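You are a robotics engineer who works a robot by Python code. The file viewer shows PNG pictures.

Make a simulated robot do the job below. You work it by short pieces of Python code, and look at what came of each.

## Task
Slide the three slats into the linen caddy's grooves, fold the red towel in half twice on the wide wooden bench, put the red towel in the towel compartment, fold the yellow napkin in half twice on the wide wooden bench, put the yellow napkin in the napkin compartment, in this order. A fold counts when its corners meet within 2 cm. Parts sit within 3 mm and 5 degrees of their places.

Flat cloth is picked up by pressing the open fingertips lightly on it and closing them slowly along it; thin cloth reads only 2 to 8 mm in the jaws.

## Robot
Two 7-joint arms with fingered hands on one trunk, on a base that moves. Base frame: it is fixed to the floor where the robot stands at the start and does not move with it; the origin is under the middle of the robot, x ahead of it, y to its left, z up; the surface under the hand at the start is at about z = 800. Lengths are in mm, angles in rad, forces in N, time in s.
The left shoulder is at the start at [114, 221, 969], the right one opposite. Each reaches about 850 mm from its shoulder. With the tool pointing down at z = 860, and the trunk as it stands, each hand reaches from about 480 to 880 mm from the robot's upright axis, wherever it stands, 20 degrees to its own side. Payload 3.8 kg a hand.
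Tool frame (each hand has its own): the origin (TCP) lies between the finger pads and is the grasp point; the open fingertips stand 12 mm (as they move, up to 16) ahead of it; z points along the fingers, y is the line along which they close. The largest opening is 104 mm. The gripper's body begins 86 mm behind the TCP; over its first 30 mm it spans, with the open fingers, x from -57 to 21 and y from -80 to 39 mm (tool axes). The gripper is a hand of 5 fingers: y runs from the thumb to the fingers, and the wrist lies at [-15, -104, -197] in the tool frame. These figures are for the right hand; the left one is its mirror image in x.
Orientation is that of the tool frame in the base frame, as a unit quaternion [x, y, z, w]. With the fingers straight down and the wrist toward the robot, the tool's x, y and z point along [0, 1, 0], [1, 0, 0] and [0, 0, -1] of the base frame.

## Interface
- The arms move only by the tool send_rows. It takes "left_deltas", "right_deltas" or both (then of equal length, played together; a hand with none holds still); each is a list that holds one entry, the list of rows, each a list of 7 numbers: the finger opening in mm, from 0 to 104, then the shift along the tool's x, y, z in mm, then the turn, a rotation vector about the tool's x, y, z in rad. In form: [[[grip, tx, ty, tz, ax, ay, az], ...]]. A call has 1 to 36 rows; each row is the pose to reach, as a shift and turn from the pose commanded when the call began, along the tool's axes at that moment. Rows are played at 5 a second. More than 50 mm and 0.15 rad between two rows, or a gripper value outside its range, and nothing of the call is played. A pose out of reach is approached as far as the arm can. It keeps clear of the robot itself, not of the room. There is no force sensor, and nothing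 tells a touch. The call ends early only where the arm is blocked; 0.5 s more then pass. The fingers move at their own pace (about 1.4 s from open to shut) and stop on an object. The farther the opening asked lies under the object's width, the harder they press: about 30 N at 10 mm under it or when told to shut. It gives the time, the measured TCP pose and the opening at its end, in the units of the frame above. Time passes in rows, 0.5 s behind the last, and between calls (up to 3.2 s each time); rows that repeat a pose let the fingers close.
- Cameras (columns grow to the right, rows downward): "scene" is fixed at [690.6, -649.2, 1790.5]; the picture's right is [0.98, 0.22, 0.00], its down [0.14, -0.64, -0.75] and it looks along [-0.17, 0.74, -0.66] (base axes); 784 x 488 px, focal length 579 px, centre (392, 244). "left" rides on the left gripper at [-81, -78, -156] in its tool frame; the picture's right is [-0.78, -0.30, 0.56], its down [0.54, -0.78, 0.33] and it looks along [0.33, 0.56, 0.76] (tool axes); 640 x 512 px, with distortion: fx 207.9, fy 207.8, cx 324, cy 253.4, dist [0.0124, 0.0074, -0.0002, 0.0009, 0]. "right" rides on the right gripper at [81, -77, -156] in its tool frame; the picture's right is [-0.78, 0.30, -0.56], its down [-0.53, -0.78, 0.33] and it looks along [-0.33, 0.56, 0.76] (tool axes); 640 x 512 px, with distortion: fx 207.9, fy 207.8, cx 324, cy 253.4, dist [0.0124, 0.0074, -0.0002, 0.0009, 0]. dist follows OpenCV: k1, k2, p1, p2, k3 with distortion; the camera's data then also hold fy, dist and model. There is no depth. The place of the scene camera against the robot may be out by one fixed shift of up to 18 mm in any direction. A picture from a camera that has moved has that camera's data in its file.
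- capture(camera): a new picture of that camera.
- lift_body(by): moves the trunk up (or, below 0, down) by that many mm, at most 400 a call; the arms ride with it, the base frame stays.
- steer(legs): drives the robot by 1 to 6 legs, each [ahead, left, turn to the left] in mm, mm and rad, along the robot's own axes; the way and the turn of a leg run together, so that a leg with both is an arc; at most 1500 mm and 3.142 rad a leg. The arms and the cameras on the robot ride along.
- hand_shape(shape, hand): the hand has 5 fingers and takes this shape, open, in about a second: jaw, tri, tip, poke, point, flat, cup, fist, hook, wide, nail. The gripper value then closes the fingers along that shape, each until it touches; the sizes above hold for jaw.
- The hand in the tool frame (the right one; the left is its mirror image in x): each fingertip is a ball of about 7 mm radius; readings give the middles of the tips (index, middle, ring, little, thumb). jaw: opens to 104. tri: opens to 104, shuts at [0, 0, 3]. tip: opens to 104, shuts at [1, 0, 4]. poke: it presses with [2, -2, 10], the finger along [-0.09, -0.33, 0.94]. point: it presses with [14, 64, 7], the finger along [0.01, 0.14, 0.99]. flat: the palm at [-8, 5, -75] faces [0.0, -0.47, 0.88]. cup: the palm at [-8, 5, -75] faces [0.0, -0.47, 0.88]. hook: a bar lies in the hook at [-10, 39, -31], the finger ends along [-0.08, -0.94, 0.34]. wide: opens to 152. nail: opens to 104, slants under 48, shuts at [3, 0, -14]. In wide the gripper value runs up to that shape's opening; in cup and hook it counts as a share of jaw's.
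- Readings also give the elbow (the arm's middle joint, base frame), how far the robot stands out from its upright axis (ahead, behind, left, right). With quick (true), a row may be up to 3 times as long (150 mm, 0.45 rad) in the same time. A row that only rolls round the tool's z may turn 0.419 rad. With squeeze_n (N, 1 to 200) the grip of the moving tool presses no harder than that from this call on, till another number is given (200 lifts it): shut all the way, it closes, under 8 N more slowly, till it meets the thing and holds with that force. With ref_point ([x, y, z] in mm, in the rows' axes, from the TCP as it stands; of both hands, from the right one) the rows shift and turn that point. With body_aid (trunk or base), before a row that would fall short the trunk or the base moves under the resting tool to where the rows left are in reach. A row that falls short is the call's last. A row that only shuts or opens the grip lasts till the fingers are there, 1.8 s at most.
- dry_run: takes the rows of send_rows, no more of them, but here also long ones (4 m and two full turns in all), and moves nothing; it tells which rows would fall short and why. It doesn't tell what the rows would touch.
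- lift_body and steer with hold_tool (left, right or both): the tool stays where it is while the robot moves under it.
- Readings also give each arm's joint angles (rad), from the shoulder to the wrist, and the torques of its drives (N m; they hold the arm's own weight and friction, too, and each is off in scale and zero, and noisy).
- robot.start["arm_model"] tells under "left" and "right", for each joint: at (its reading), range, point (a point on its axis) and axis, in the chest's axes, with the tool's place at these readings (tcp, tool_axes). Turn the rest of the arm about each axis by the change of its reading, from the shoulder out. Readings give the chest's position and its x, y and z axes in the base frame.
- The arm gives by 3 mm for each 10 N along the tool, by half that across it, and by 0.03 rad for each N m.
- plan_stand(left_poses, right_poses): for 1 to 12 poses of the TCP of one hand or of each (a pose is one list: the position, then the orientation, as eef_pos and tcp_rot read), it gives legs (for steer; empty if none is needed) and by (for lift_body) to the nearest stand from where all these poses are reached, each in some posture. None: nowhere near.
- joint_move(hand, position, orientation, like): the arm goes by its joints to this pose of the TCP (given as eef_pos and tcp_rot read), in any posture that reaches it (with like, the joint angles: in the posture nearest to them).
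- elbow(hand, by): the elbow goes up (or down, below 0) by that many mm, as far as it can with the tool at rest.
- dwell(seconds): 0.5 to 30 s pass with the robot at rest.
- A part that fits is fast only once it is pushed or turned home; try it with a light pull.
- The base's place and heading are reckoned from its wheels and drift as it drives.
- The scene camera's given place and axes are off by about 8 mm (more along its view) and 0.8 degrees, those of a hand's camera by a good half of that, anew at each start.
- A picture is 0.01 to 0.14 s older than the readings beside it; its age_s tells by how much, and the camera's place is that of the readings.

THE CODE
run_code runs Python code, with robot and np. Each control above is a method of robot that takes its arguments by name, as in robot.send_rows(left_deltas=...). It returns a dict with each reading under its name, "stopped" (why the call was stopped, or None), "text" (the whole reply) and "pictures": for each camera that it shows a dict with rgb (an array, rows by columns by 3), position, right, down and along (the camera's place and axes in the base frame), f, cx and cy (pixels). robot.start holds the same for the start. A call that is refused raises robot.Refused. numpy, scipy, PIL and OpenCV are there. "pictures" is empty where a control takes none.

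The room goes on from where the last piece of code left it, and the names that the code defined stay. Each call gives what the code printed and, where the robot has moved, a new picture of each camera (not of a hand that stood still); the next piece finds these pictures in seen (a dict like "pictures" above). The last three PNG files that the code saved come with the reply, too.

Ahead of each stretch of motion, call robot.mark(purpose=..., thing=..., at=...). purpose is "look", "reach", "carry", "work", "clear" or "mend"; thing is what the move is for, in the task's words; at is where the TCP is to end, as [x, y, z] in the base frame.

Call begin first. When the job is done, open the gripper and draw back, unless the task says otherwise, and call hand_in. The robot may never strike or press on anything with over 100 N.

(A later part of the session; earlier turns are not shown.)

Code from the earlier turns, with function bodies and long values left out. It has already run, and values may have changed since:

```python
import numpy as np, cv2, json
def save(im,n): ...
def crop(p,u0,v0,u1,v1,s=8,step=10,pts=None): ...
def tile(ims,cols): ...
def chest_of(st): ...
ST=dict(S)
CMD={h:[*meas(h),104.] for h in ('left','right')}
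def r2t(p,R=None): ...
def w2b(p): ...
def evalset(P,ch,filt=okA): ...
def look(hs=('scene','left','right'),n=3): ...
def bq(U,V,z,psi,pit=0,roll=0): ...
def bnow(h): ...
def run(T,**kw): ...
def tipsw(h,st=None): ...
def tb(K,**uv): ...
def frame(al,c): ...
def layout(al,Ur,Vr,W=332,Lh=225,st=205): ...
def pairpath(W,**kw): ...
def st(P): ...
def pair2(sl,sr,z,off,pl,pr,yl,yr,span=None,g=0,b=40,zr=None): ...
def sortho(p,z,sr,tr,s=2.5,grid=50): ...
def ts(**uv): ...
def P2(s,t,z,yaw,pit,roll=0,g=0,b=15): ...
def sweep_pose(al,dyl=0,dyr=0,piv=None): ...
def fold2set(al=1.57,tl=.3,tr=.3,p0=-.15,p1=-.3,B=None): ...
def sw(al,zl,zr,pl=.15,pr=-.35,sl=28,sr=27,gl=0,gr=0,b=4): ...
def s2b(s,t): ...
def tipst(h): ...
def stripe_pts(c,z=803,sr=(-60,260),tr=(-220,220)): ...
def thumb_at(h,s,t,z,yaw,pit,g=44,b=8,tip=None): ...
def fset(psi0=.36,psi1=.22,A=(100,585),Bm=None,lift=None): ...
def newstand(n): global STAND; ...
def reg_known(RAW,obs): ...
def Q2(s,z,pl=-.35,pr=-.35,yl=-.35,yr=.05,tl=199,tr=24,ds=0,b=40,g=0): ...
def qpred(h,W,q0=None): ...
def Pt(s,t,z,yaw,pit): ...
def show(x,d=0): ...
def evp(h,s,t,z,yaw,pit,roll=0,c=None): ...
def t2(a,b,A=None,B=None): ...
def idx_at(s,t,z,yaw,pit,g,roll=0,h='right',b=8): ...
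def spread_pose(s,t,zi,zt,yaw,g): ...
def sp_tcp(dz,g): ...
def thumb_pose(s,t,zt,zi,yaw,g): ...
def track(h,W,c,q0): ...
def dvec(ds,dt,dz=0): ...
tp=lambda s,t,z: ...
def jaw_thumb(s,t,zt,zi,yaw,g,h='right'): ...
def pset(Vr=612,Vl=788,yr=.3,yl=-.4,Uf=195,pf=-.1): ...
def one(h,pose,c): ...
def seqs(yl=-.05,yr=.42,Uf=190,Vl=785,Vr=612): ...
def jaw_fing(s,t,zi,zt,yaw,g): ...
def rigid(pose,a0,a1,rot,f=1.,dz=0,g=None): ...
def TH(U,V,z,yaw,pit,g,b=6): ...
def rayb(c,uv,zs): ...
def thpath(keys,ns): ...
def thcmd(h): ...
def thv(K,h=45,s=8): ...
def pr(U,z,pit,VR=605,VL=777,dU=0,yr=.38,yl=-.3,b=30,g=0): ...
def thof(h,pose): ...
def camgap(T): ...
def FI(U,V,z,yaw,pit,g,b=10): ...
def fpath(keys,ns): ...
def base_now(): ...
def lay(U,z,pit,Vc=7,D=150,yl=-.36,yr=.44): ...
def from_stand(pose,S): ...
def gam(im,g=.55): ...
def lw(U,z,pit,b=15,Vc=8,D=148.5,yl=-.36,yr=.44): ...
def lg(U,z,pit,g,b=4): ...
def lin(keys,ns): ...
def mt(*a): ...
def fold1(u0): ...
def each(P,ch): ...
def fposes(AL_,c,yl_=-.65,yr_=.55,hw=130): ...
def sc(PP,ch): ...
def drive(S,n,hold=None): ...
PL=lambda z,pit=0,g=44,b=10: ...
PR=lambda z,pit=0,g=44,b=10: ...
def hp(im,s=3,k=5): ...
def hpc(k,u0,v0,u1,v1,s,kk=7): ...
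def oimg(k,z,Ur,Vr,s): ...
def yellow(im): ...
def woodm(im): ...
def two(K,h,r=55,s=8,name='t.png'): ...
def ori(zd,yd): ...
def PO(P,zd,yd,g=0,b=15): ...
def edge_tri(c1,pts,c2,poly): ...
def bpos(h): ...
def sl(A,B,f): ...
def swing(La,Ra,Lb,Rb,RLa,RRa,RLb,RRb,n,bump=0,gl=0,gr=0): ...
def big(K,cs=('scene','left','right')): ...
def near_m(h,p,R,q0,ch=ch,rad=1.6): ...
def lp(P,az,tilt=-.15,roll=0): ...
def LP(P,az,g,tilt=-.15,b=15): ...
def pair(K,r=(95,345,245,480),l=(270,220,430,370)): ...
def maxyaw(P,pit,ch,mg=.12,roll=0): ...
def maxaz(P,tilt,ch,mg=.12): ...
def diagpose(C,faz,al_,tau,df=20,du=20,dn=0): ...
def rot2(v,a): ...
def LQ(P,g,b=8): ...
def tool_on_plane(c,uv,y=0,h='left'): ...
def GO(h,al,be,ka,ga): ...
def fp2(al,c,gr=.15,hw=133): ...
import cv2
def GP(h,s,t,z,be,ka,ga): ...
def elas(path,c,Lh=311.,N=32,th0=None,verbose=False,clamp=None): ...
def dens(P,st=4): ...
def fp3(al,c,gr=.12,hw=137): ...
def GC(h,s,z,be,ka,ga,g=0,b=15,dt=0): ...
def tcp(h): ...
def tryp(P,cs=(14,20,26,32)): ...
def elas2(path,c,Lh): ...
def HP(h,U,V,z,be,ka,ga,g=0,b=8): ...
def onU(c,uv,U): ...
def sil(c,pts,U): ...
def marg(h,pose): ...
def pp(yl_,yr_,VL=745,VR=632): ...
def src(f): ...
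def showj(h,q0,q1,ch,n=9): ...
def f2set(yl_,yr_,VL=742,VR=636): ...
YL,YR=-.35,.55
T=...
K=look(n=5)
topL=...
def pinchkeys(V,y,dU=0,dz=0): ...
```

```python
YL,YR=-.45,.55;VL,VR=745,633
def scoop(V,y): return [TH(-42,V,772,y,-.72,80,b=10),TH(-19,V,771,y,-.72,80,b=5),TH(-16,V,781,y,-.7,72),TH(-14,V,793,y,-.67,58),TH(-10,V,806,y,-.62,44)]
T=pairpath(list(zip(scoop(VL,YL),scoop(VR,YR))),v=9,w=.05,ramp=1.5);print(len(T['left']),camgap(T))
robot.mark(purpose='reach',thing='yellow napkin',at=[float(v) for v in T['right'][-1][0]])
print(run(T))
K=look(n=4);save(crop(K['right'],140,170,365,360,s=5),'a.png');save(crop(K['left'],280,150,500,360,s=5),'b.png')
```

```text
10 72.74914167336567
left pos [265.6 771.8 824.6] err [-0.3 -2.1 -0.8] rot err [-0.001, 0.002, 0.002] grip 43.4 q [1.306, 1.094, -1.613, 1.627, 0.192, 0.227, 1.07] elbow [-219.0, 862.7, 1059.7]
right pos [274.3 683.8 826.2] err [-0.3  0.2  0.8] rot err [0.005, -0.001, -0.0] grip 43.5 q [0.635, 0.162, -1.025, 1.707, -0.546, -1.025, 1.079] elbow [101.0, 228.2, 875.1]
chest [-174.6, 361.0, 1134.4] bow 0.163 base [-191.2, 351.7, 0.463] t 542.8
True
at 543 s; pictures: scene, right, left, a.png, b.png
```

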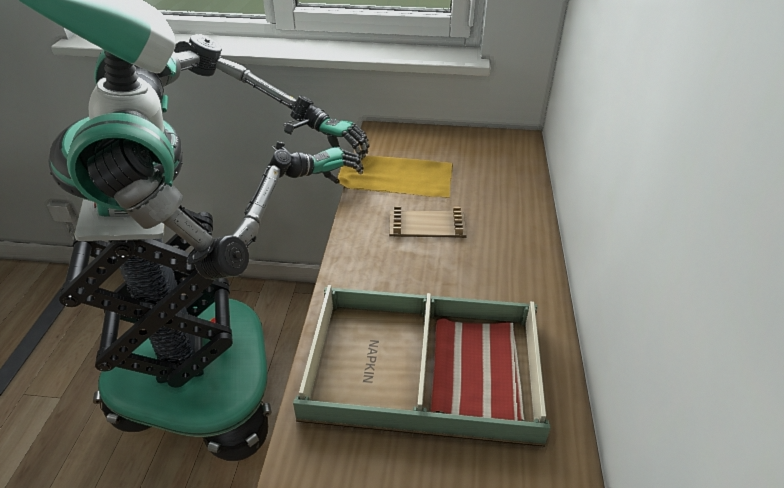

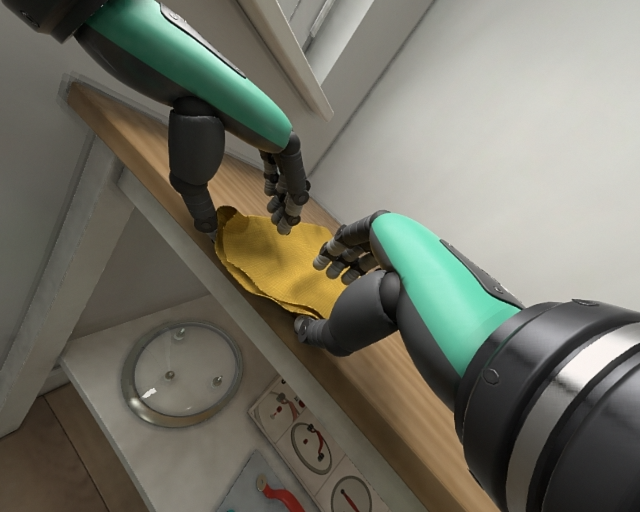

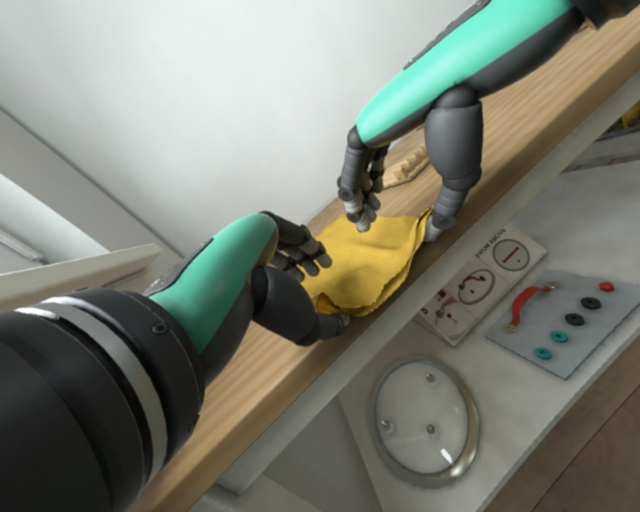

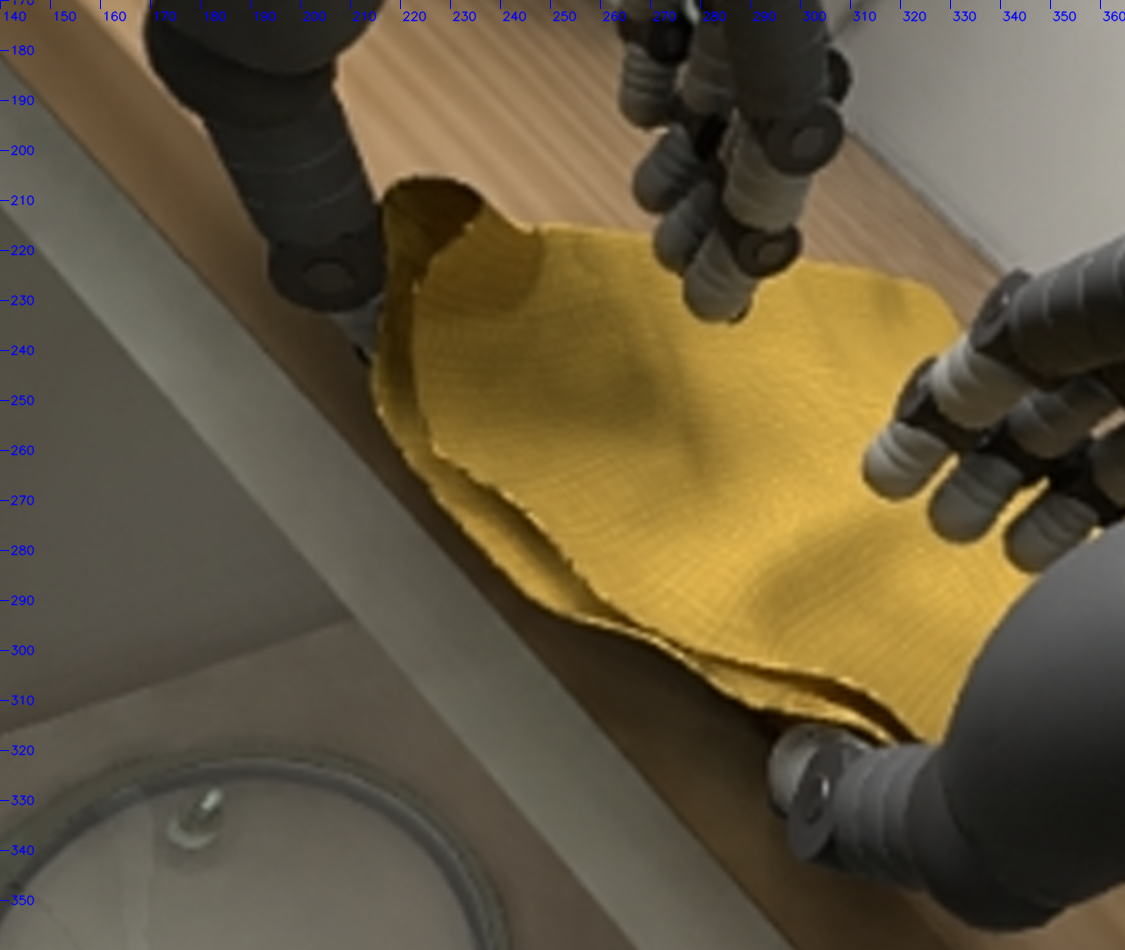

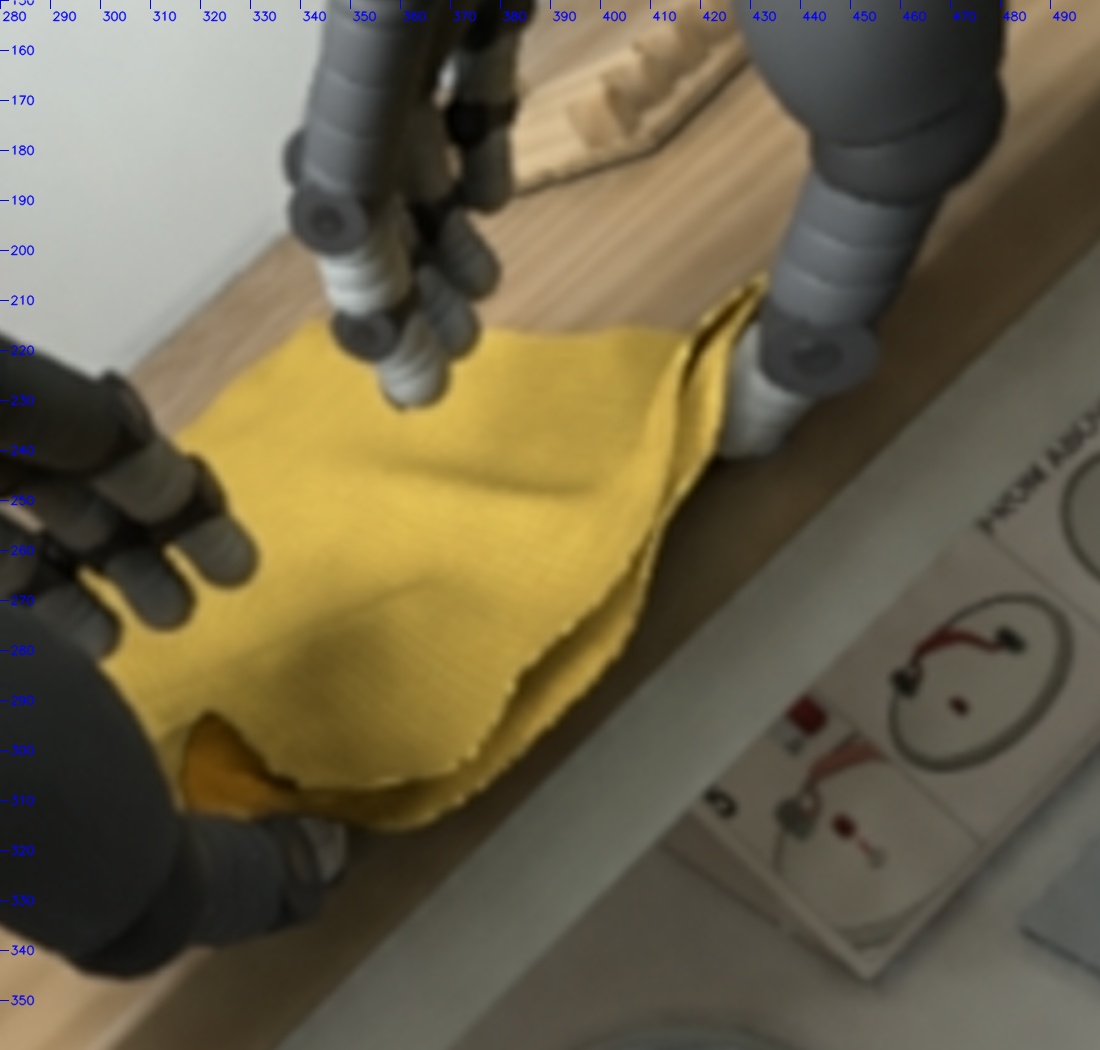

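```python
T={h:thpath([(-10,V,806,y,-.62,44),(-8,V,810,y,-.6,20),(-7,V,812,y,-.58,0)],[3,3]) for h,V,y in (('left',VL,YL),('right',VR,YR))}
for h in T: T[h]+=[T[h][-1]]*2
print(run(T))
K=look(n=4);save(crop(K['right'],160,170,365,350,s=5),'a.png');save(crop(K['left'],280,150,480,350,s=5),'b.png');print(tcp('left'),tcp('right'))
```

```text
left pos [253.2 778.7 818.4] err [ 0.9 -1.4  0. ] rot err [-0.001, -0.005, 0.004] grip 8.9 q [1.354, 1.126, -1.679, 1.648, 0.162, 0.223, 1.112] elbow [-225.0, 863.8, 1068.0]
right pos [263.7 673.3 819.7] err [0.  0.1 1.3] rot err [0.001, 0.0, -0.001] grip 9.7 q [0.611, 0.178, -1.025, 1.751, -0.515, -1.061, 1.049] elbow [97.4, 217.7, 870.4]
chest [-174.5, 361.2, 1134.3] bow 0.163 base [-191.2, 351.7, 0.463] t 544.8
True
[ -2.1 741.5 818.4] [ -3.  635.5 819.7]
at 545 s; pictures: scene, right, left, a.png, b.png
```

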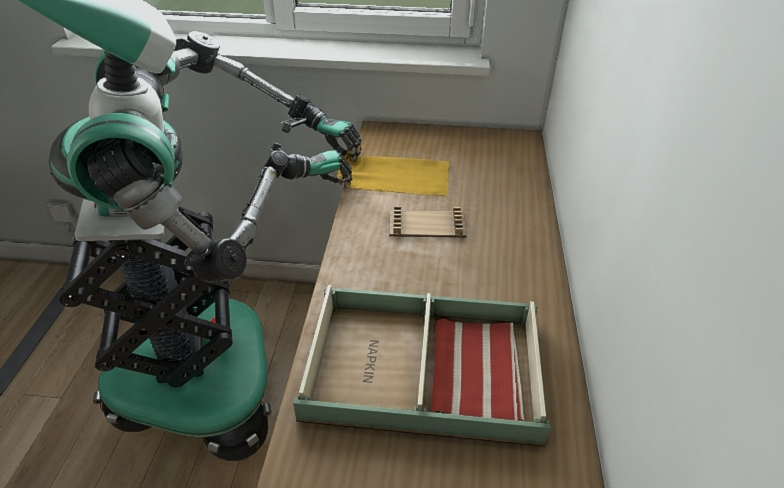

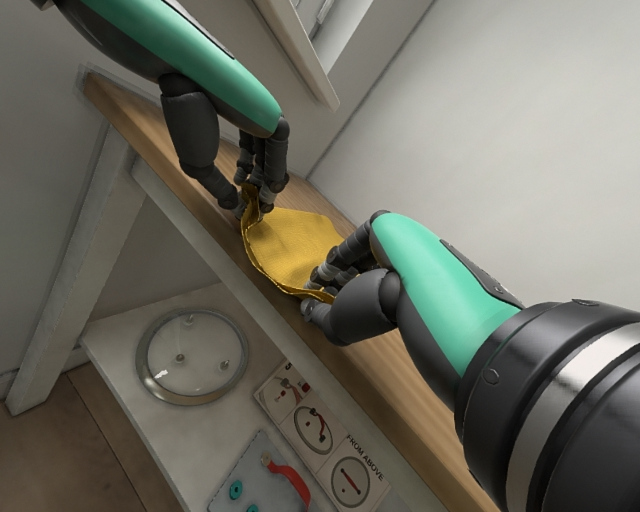

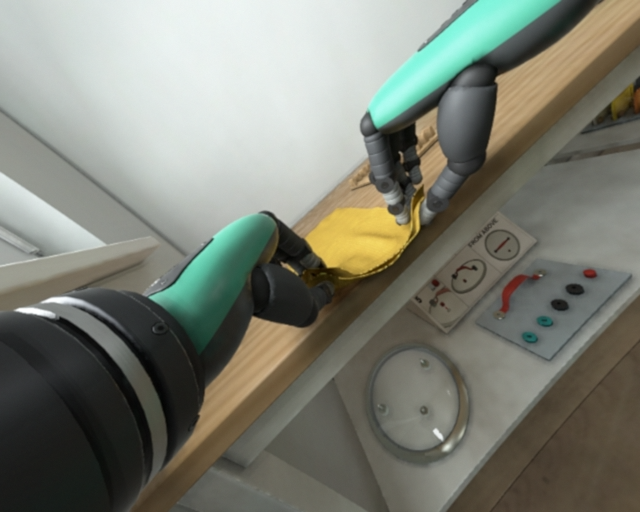

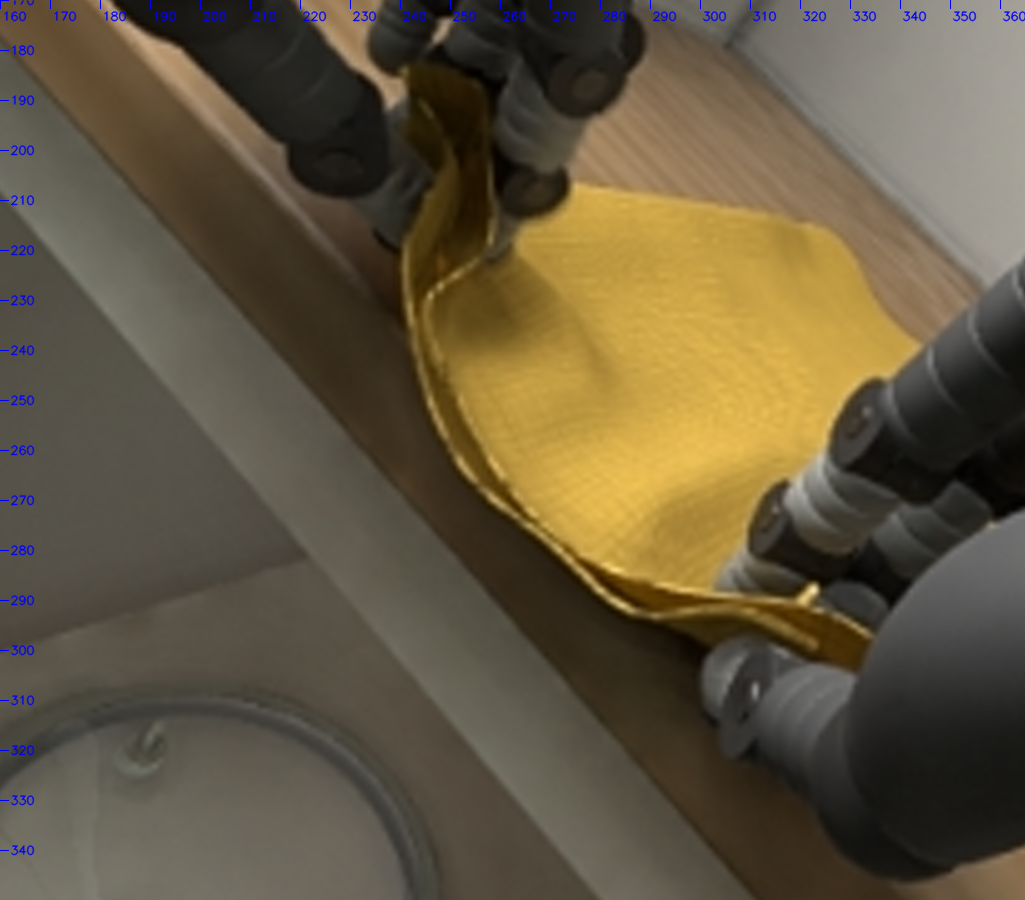

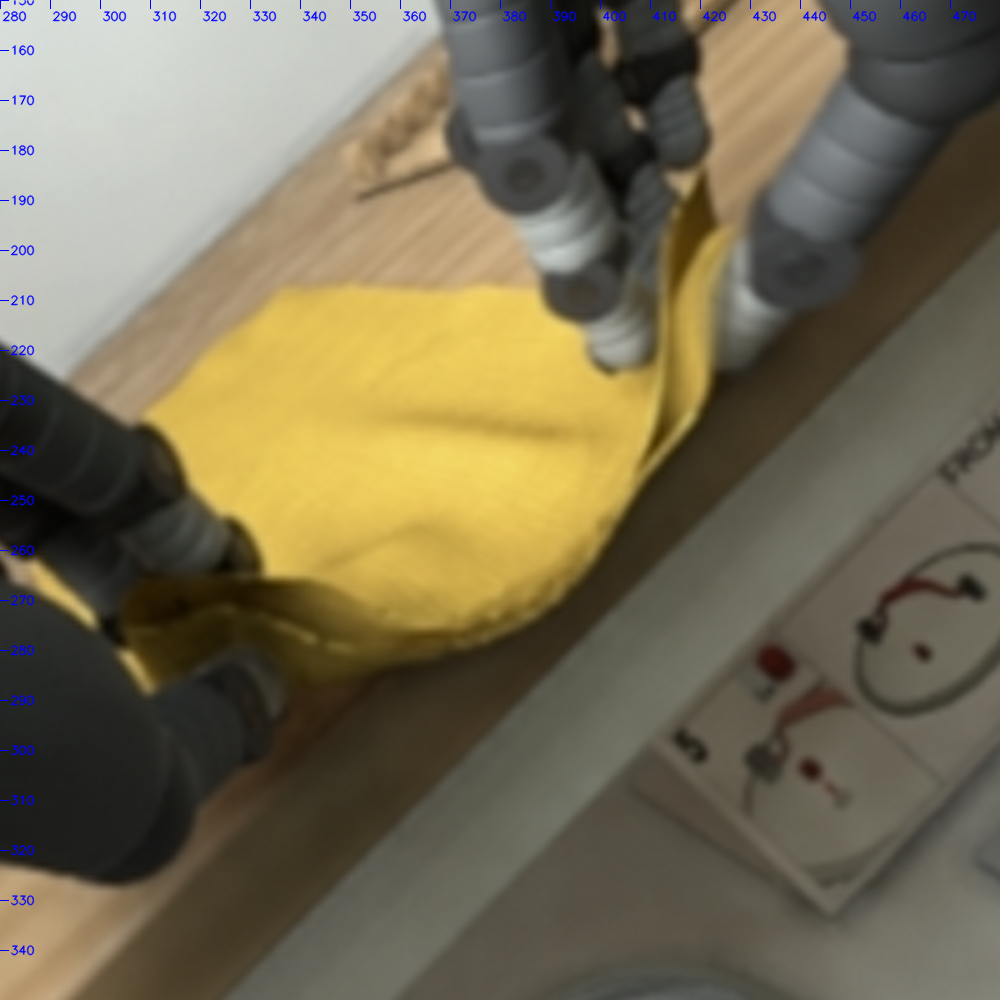

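```python
VLg,VRg=744,634
def hw(U,z,pit,b=20,dV=0,sk=0,dz=0): return ((*bq(U+sk/2,VLg+dV,z+dz/2,YL,pit),0,b),(*bq(U-sk/2,VRg+dV,z-dz/2,YR,pit),0,b))
T=pairpath([hw(0,900,-.52,40),hw(-5,1050,-.42,60),hw(-25,1132,-.38)],v=26,w=.05,ramp=3)
print(len(T['left']),camgap(T))
for h in T:
    for q,e in qpred(h,T[h][::3],ST[h+'_joint angles']): print(h,q,e)
robot.mark(purpose='work',thing='yellow napkin',at=[float(v) for v in T['right'][-1][0]])
print(run(T))
```

```text
16 91.90603647335676
left [ 1.47  1.12 -1.81  1.65  0.29  0.23  1.03] [-462.  879. 1081.]
left [ 1.91  1.12 -2.17  1.74  0.25  0.2   1.24] [-460.  882. 1137.]
left [ 2.35  1.06 -2.49  1.81  0.    0.22  1.68] [-465.  874. 1201.]
left [ 2.58  1.04 -2.53  1.81 -0.43  0.34  2.25] [-478.  865. 1234.]
left [ 2.74  1.02 -2.51  1.79 -0.58  0.51  2.51] [-493.  856. 1257.]
left [ 2.85  0.99 -2.54  1.76 -0.55  0.59  2.54] [-501.  848. 1274.]
right [ 0.61  0.18 -1.02  1.76 -0.5  -1.07  1.04] [-217.  201.  872.]
right [ 0.69  0.15 -0.97  1.85 -0.35 -1.21  0.9 ] [-199.  215.  884.]
right [ 0.8   0.07 -0.88  1.91 -0.21 -1.41  0.75] [-181.  246.  904.]
right [ 0.94 -0.05 -0.77  1.9  -0.12 -1.6   0.63] [-166.  288.  935.]
right [ 1.1  -0.18 -0.68  1.85 -0.07 -1.78  0.54] [-157.  329.  978.]
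right [ 1.19 -0.25 -0.63  1.81 -0.06 -1.86  0.51] [-155.  349. 1003.]
left pos [ 231.5  776.6 1131.9] err [ 1.4 -2.2 -0.1] rot err [0.002, -0.006, 0.004] grip 2.1 q [2.768, 1.045, -2.419, 1.77, -0.691, 0.621, 2.644] elbow [-257.0, 837.7, 1256.1]
right pos [ 242.5  669.  1131.4] err [ 0.5 -0.4 -0.6] rot err [-0.001, -0.0, -0.005] grip 0.2 q [1.557, 0.11, -0.972, 1.805, 0.473, -1.766, 0.984] elbow [220.9, 301.5, 1091.9]
chest [-174.3, 361.3, 1134.2] bow 0.163 base [-191.2, 351.7, 0.463] t 549.0
True
at 549 s; pictures: scene, right, left
```

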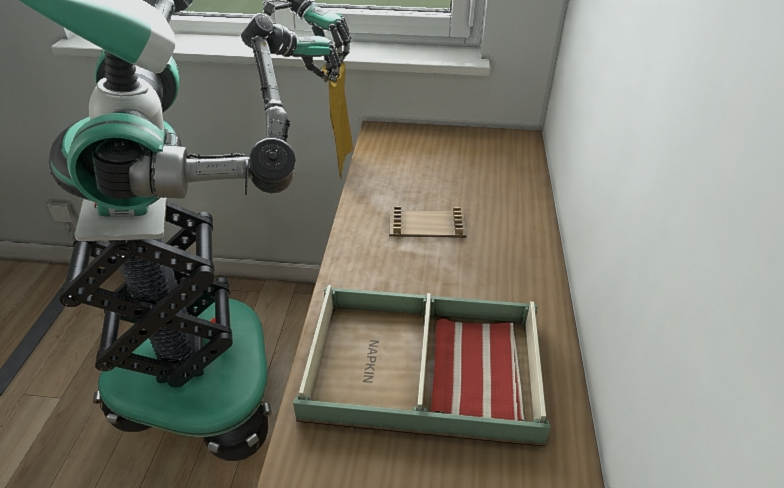

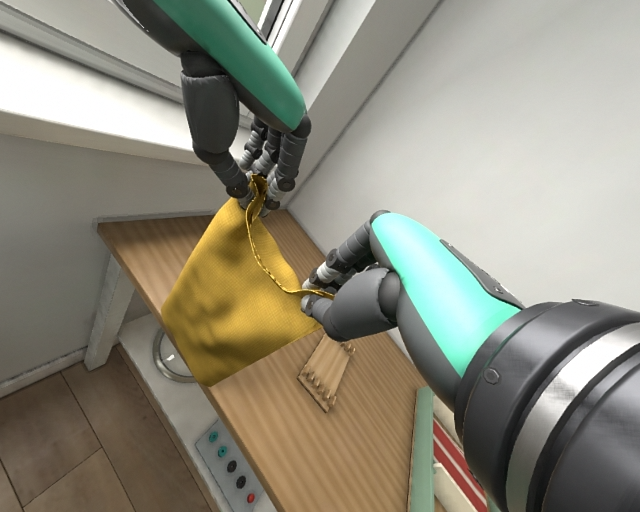

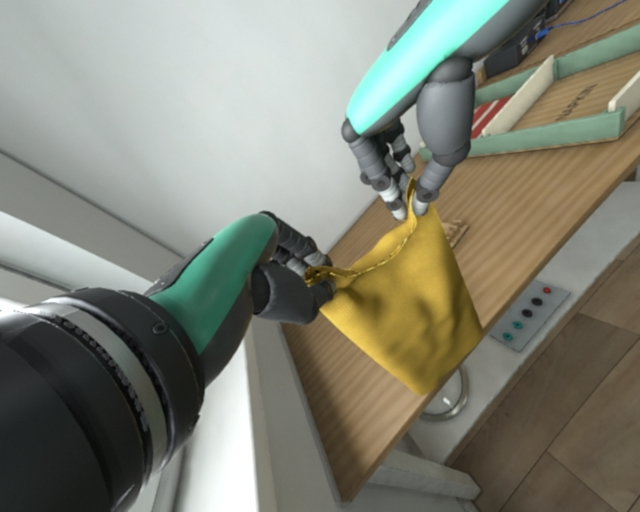

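```python
K=look(n=5);save(crop(K['scene'],295,45,385,195,s=7),'a.png');save(crop(K['right'],150,165,345,400,s=4),'b.png');save(crop(K['left'],295,165,495,405,s=4),'c.png');print(tcp('left'),tcp('right'))
```

```text
[ -23.9  741.7 1131.9] [ -24.5  633.6 1131.4]
at 550 s; pictures: a.png, b.png, c.png
```

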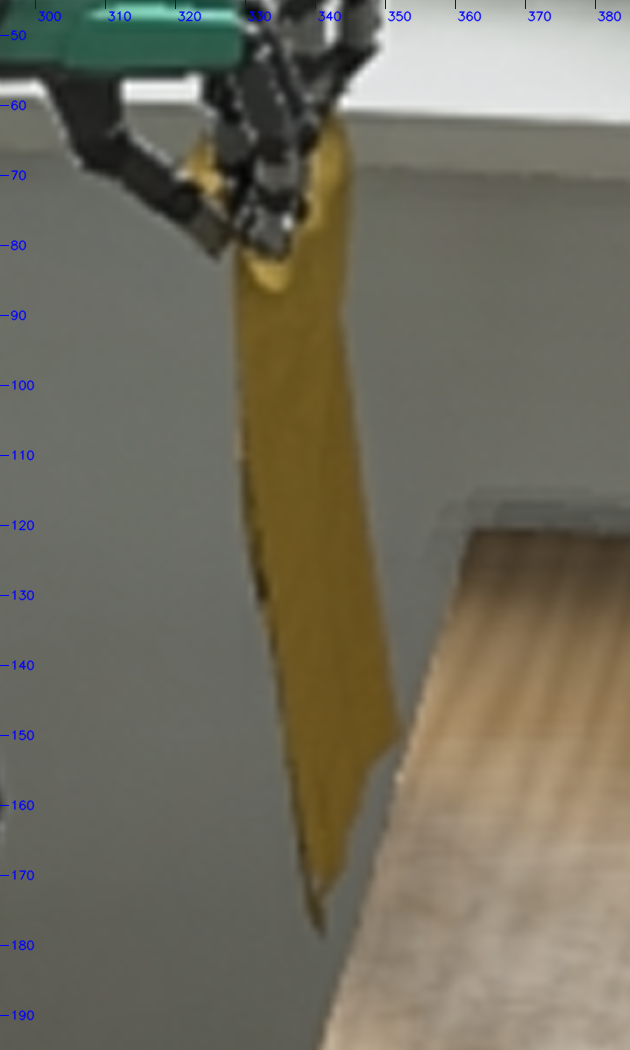

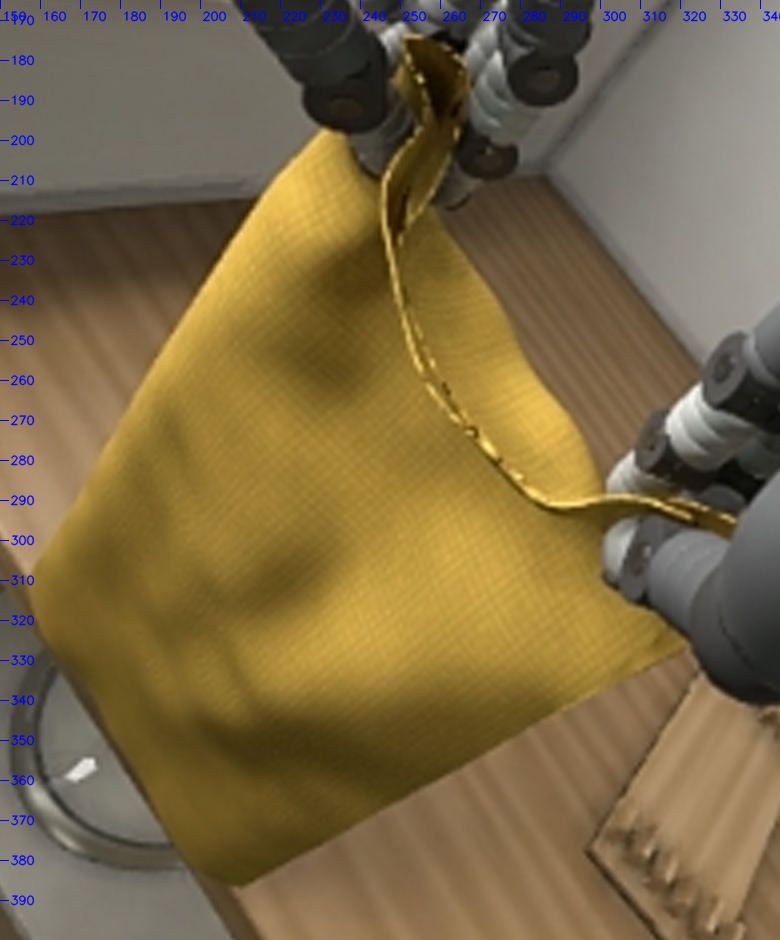

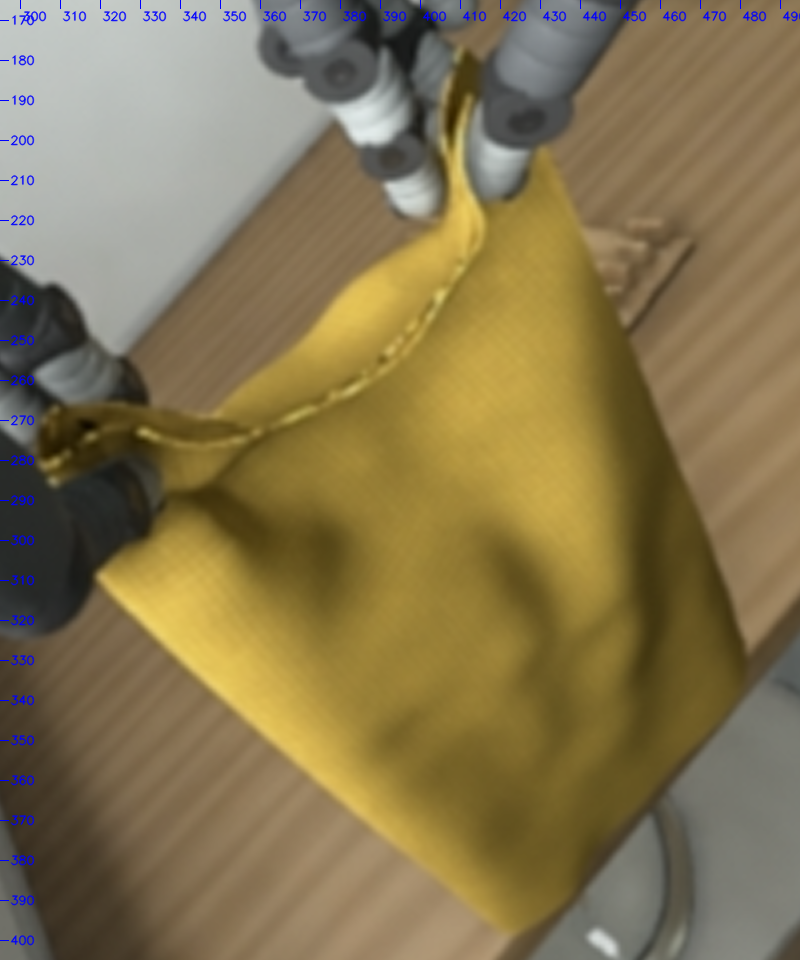

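```python
K=look(n=12)
save(gam(crop(K['scene'],325,140,360,186,s=22,step=5),.6),'a.png')
save(tile([gam(crop(K['right'],150,290,230,395,s=6),.7),gam(crop(K['left'],410,300,490,405,s=6),.7)],2),'b.png')
save(tile([gam(crop(K['right'],290,275,350,335,s=9),.7),gam(crop(K['left'],385,168,445,228,s=9),.7)],2),'c.png')
print('hem corner',tb(K,left=(482.3,333),right=(210,386.7),scene=(341,179)),tb(K,left=(482.3,333),right=(210,386.7)))
print('crest corner',tb(K,left=(424,399),right=(158,312),scene=(352,149.5)))
```

```text
hem corner (array([-12.6, 630. , 815.3]), [[-0.8, -2.9], [-2.5, -1.3], [-0.4, 0.5]]) (array([  1.5, 624.9, 776.4]), [[-1.5, -1.0], [-1.4, 1.2]])
crest corner (array([-10.3, 786. , 815.4]), [[-1.9, -0.6], [2.1, -1.9], [-1.9, 1.1]])
at 550 s; pictures: a.png, b.png, c.png
```

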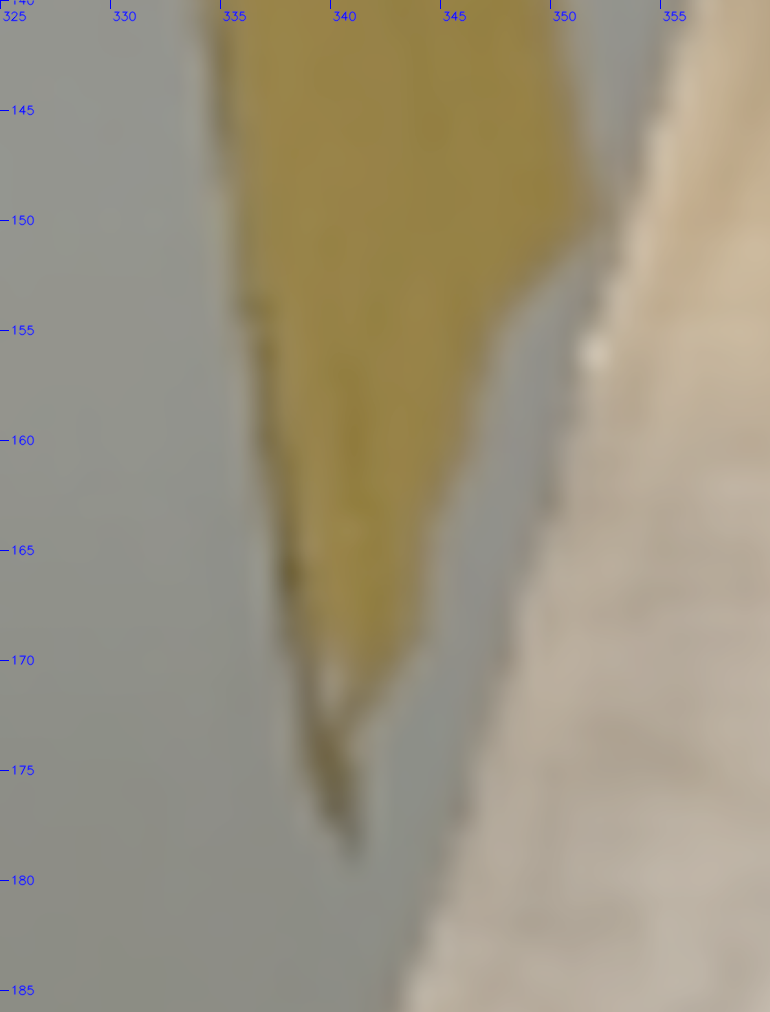

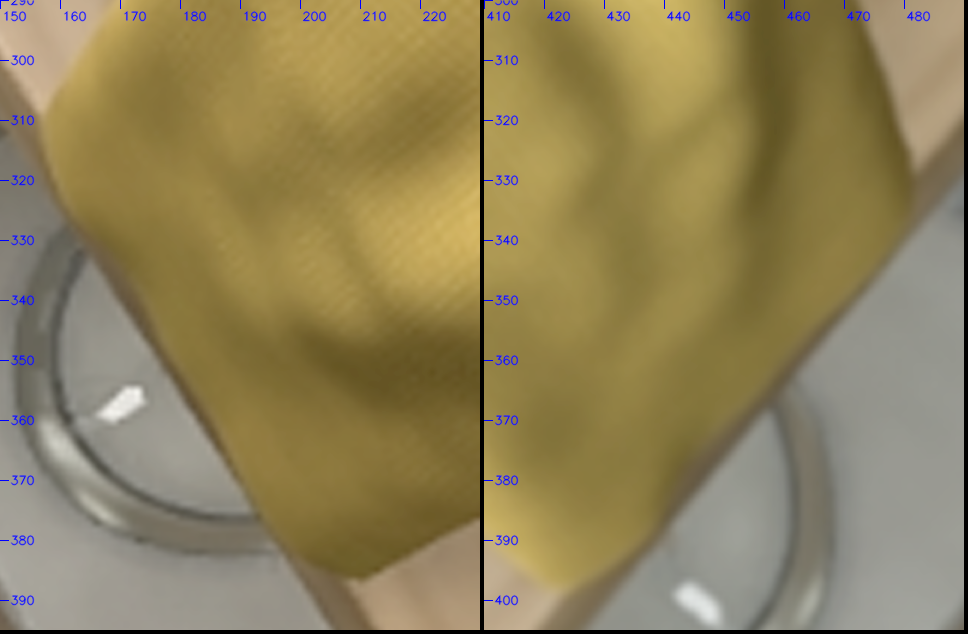

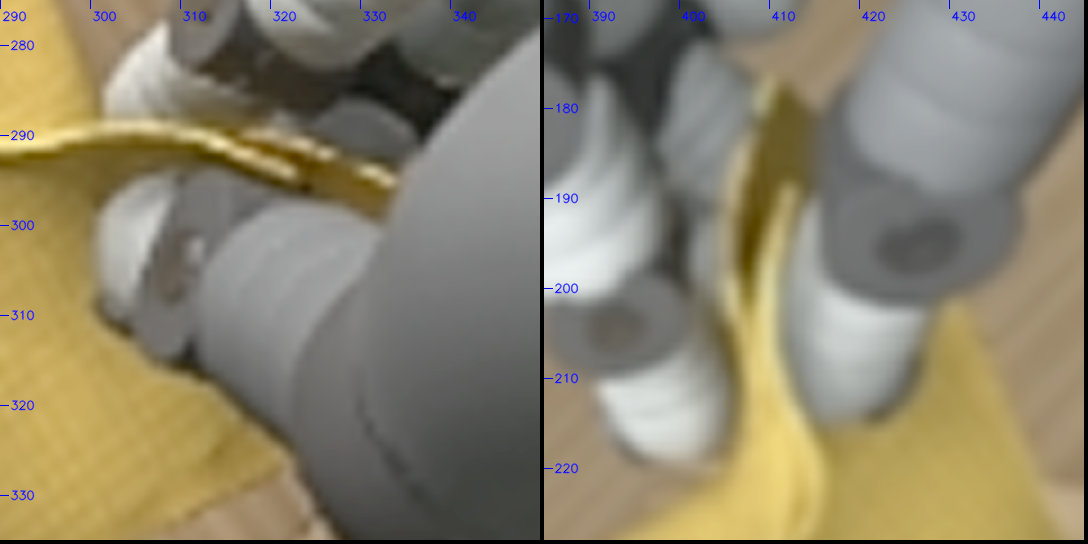

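```python
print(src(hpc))
save(hpc(K['right'],190,300,335,400,8),'a.png');save(hpc(K['left'],400,170,500,345,6),'b.png')
print('held bottom corner',tb(K,left=(412.5,188.5),right=(323,294.5)))
print([onU('left',(410.5,176.5),u) for u in (-45,-35,-25,-15)])
```

```text
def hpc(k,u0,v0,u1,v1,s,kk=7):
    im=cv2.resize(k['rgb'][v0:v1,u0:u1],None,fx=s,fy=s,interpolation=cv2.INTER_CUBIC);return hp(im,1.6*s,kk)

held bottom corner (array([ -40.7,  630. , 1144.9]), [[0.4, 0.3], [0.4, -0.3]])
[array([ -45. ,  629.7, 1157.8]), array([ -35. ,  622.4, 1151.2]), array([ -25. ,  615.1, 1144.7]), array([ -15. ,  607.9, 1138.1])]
at 550 s; pictures: a.png, b.png
```

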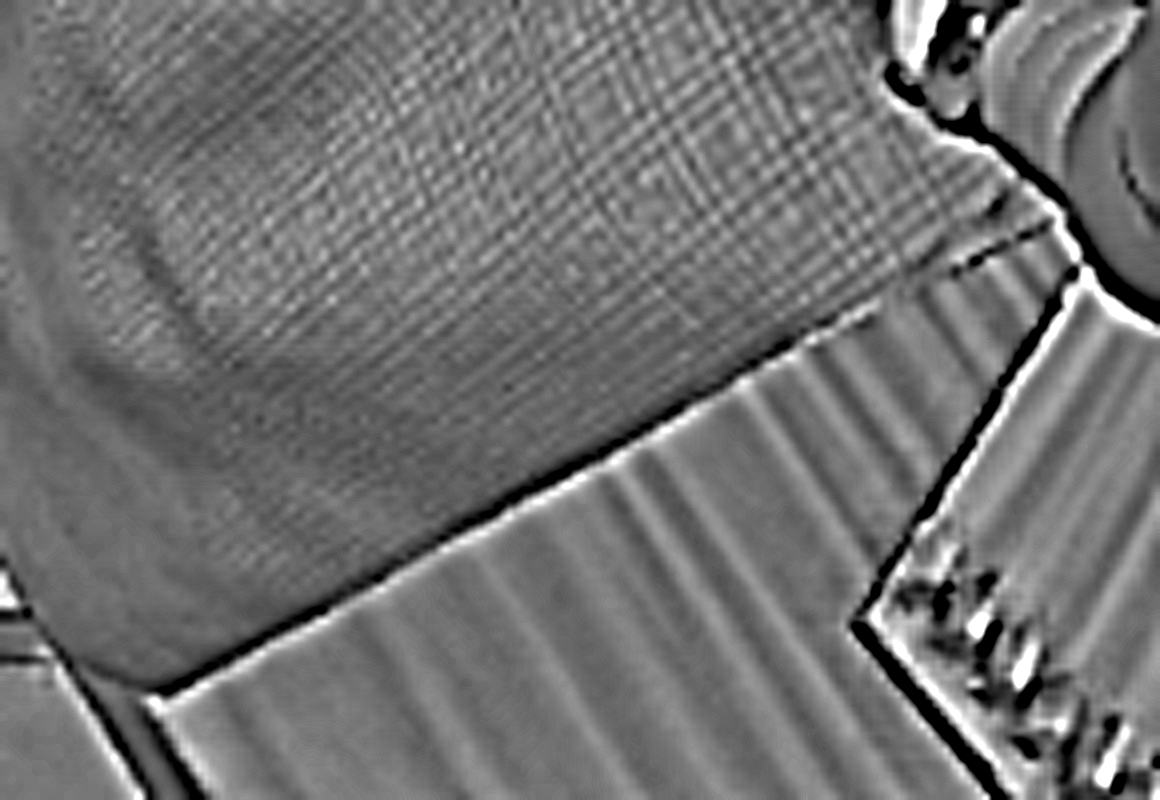

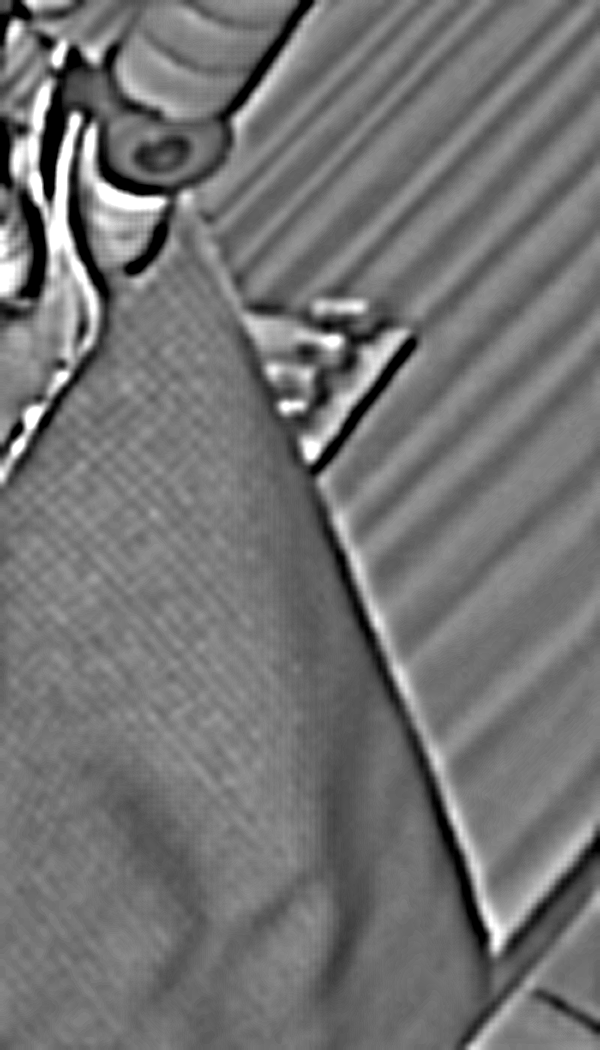

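```python
S0=dict(K['scene']);S0['rgb']=robot.start['pictures']['scene']['rgb']
save(crop(S0,300,100,580,260,s=5),'a.png')
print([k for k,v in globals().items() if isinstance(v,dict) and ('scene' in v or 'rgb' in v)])
```

```text
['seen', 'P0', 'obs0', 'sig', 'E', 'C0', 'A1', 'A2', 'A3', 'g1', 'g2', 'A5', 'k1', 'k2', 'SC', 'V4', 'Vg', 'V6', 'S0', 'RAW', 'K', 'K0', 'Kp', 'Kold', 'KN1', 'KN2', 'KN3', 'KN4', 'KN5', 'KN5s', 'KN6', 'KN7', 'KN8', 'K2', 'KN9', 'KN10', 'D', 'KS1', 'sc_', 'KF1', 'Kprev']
at 550 s; pictures: a.png
```

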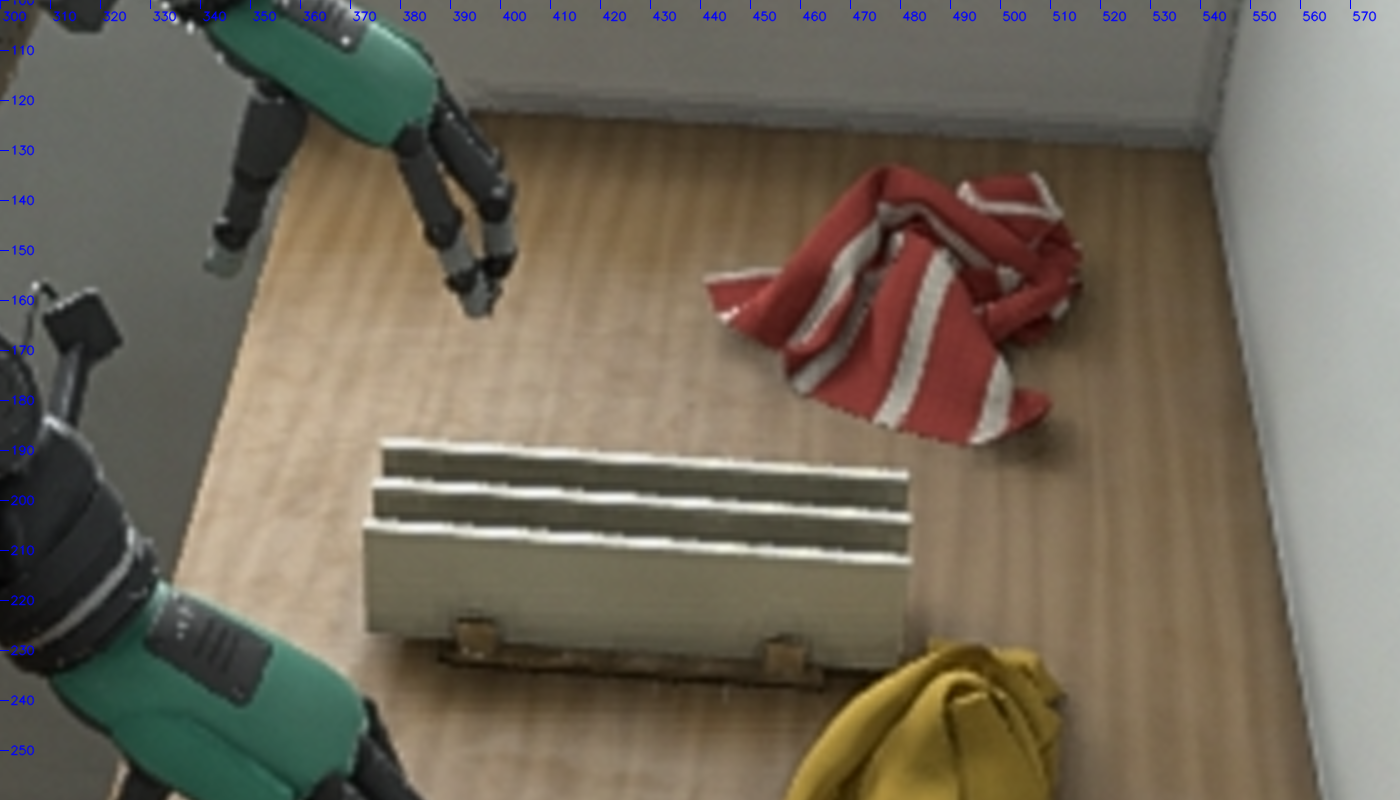

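```python
ims=[]
for n in ['KN5','KN6','KN7','KN8','KN9','KN10','KS1','KF1','K2']:
    k=globals()[n]
    if 'scene' in k:
        im=cv2.resize(k['scene']['rgb'][20:260,270:570],None,fx=1.6,fy=1.6,interpolation=cv2.INTER_CUBIC);cv2.putText(im,n,(5,20),0,.7,(255,0,0),2);ims.append(im)
while len(ims)%3: ims.append(ims[0]*0)
save(tile(ims,3),'a.png')
```

```text
at 550 s; pictures: a.png
```

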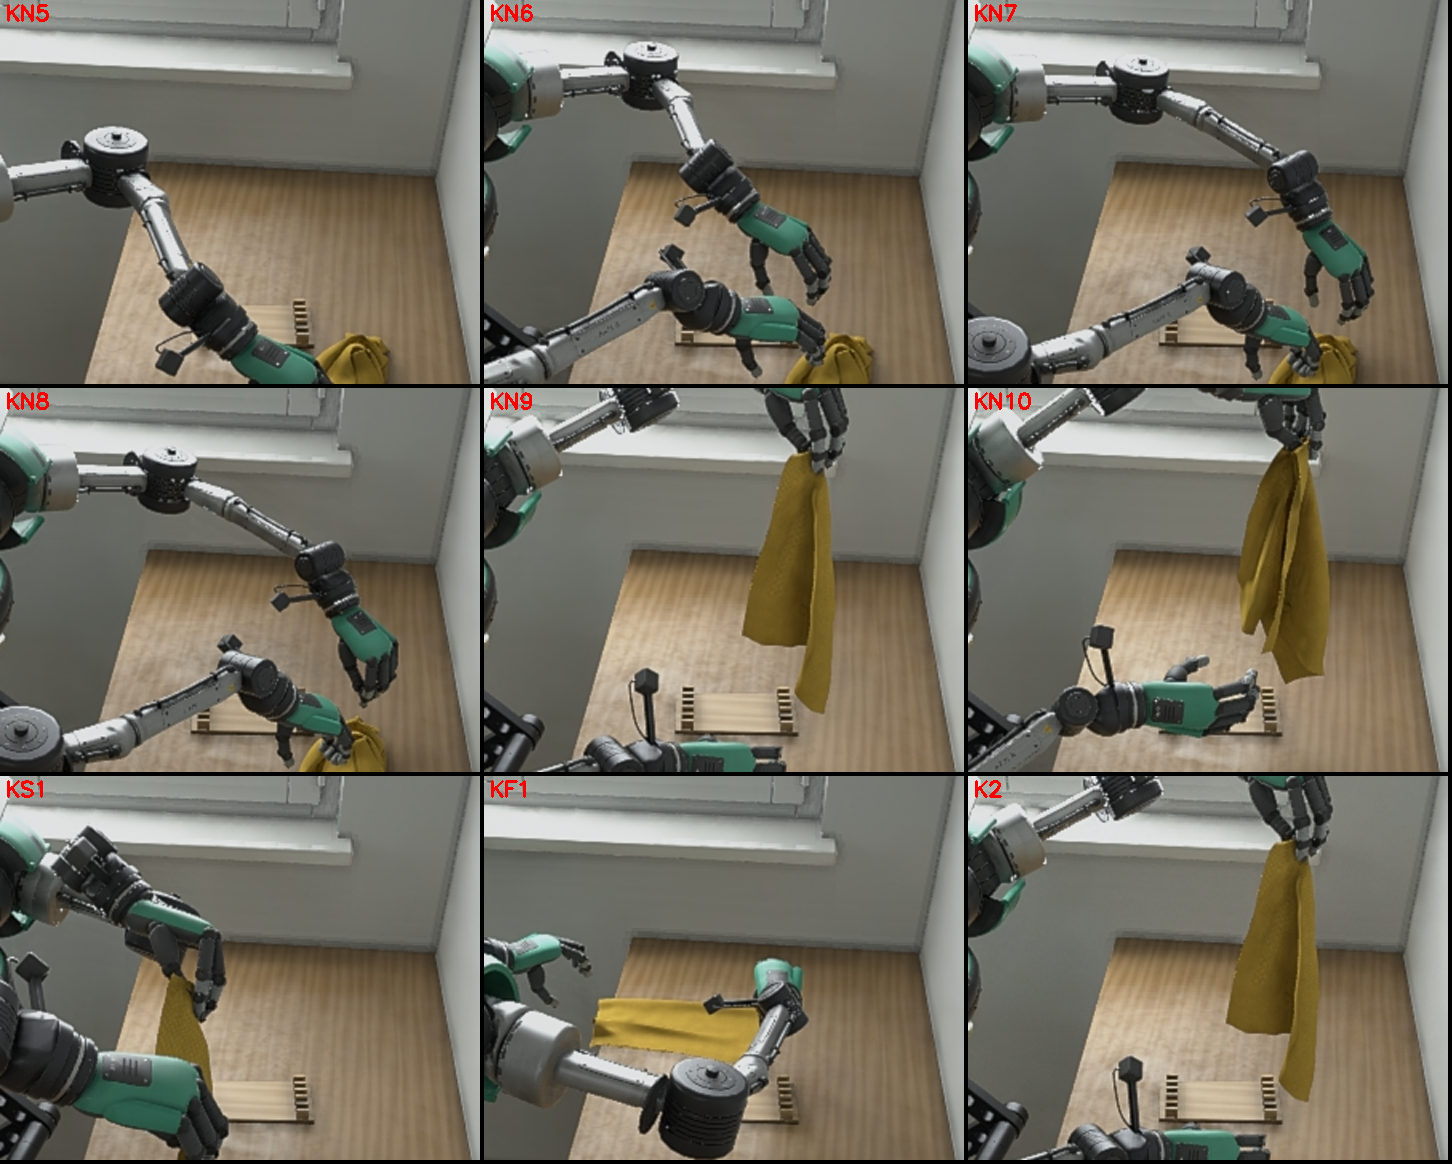

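```python
a=.55;Vm=(VLg+VRg)/2;D=(VLg-VRg)/2
Wl=((*bq(-25+D*np.sin(a),Vm+D*np.cos(a),1132,YL-.2,-.38),0),(*bq(-25-D*np.sin(a),Vm-D*np.cos(a),1132,YR-.25,-.38),0))
T=pairpath([Wl],v=8,w=.05,ramp=2);print(len(T['left']),camgap(T))
for h in T: print(qpred(h,T[h],ST[h+'_joint angles'])[-1])
robot.mark(purpose='look',thing='yellow napkin',at=[float(v) for v in T['right'][-1][0]])
print(run(T))
```

```text
8 84.19522215908283
(array([ 2.47,  0.96, -2.15,  1.52, -0.52,  0.81,  2.34]), array([-450.,  857., 1241.]))
(array([ 1.61, -0.05, -1.04,  1.72,  0.34, -2.  ,  1.17]), array([-101.,  318., 1107.]))
left pos [ 259.7  771.9 1131.2] err [ 0.1 -1.9 -0.8] rot err [0.001, -0.004, 0.0] grip 1.8 q [2.423, 0.979, -2.086, 1.531, -0.569, 0.815, 2.37] elbow [-203.7, 848.2, 1235.8]
right pos [ 212.4  674.4 1131.2] err [-0.1  0.  -0.8] rot err [0.004, 0.002, 0.002] grip 0.2 q [1.806, 0.042, -1.206, 1.719, 0.607, -1.911, 1.361] elbow [211.9, 324.7, 1158.6]
chest [-174.9, 361.0, 1134.8] bow 0.162 base [-191.2, 351.7, 0.463] t 552.3
True
at 552 s; pictures: scene, right, left
```

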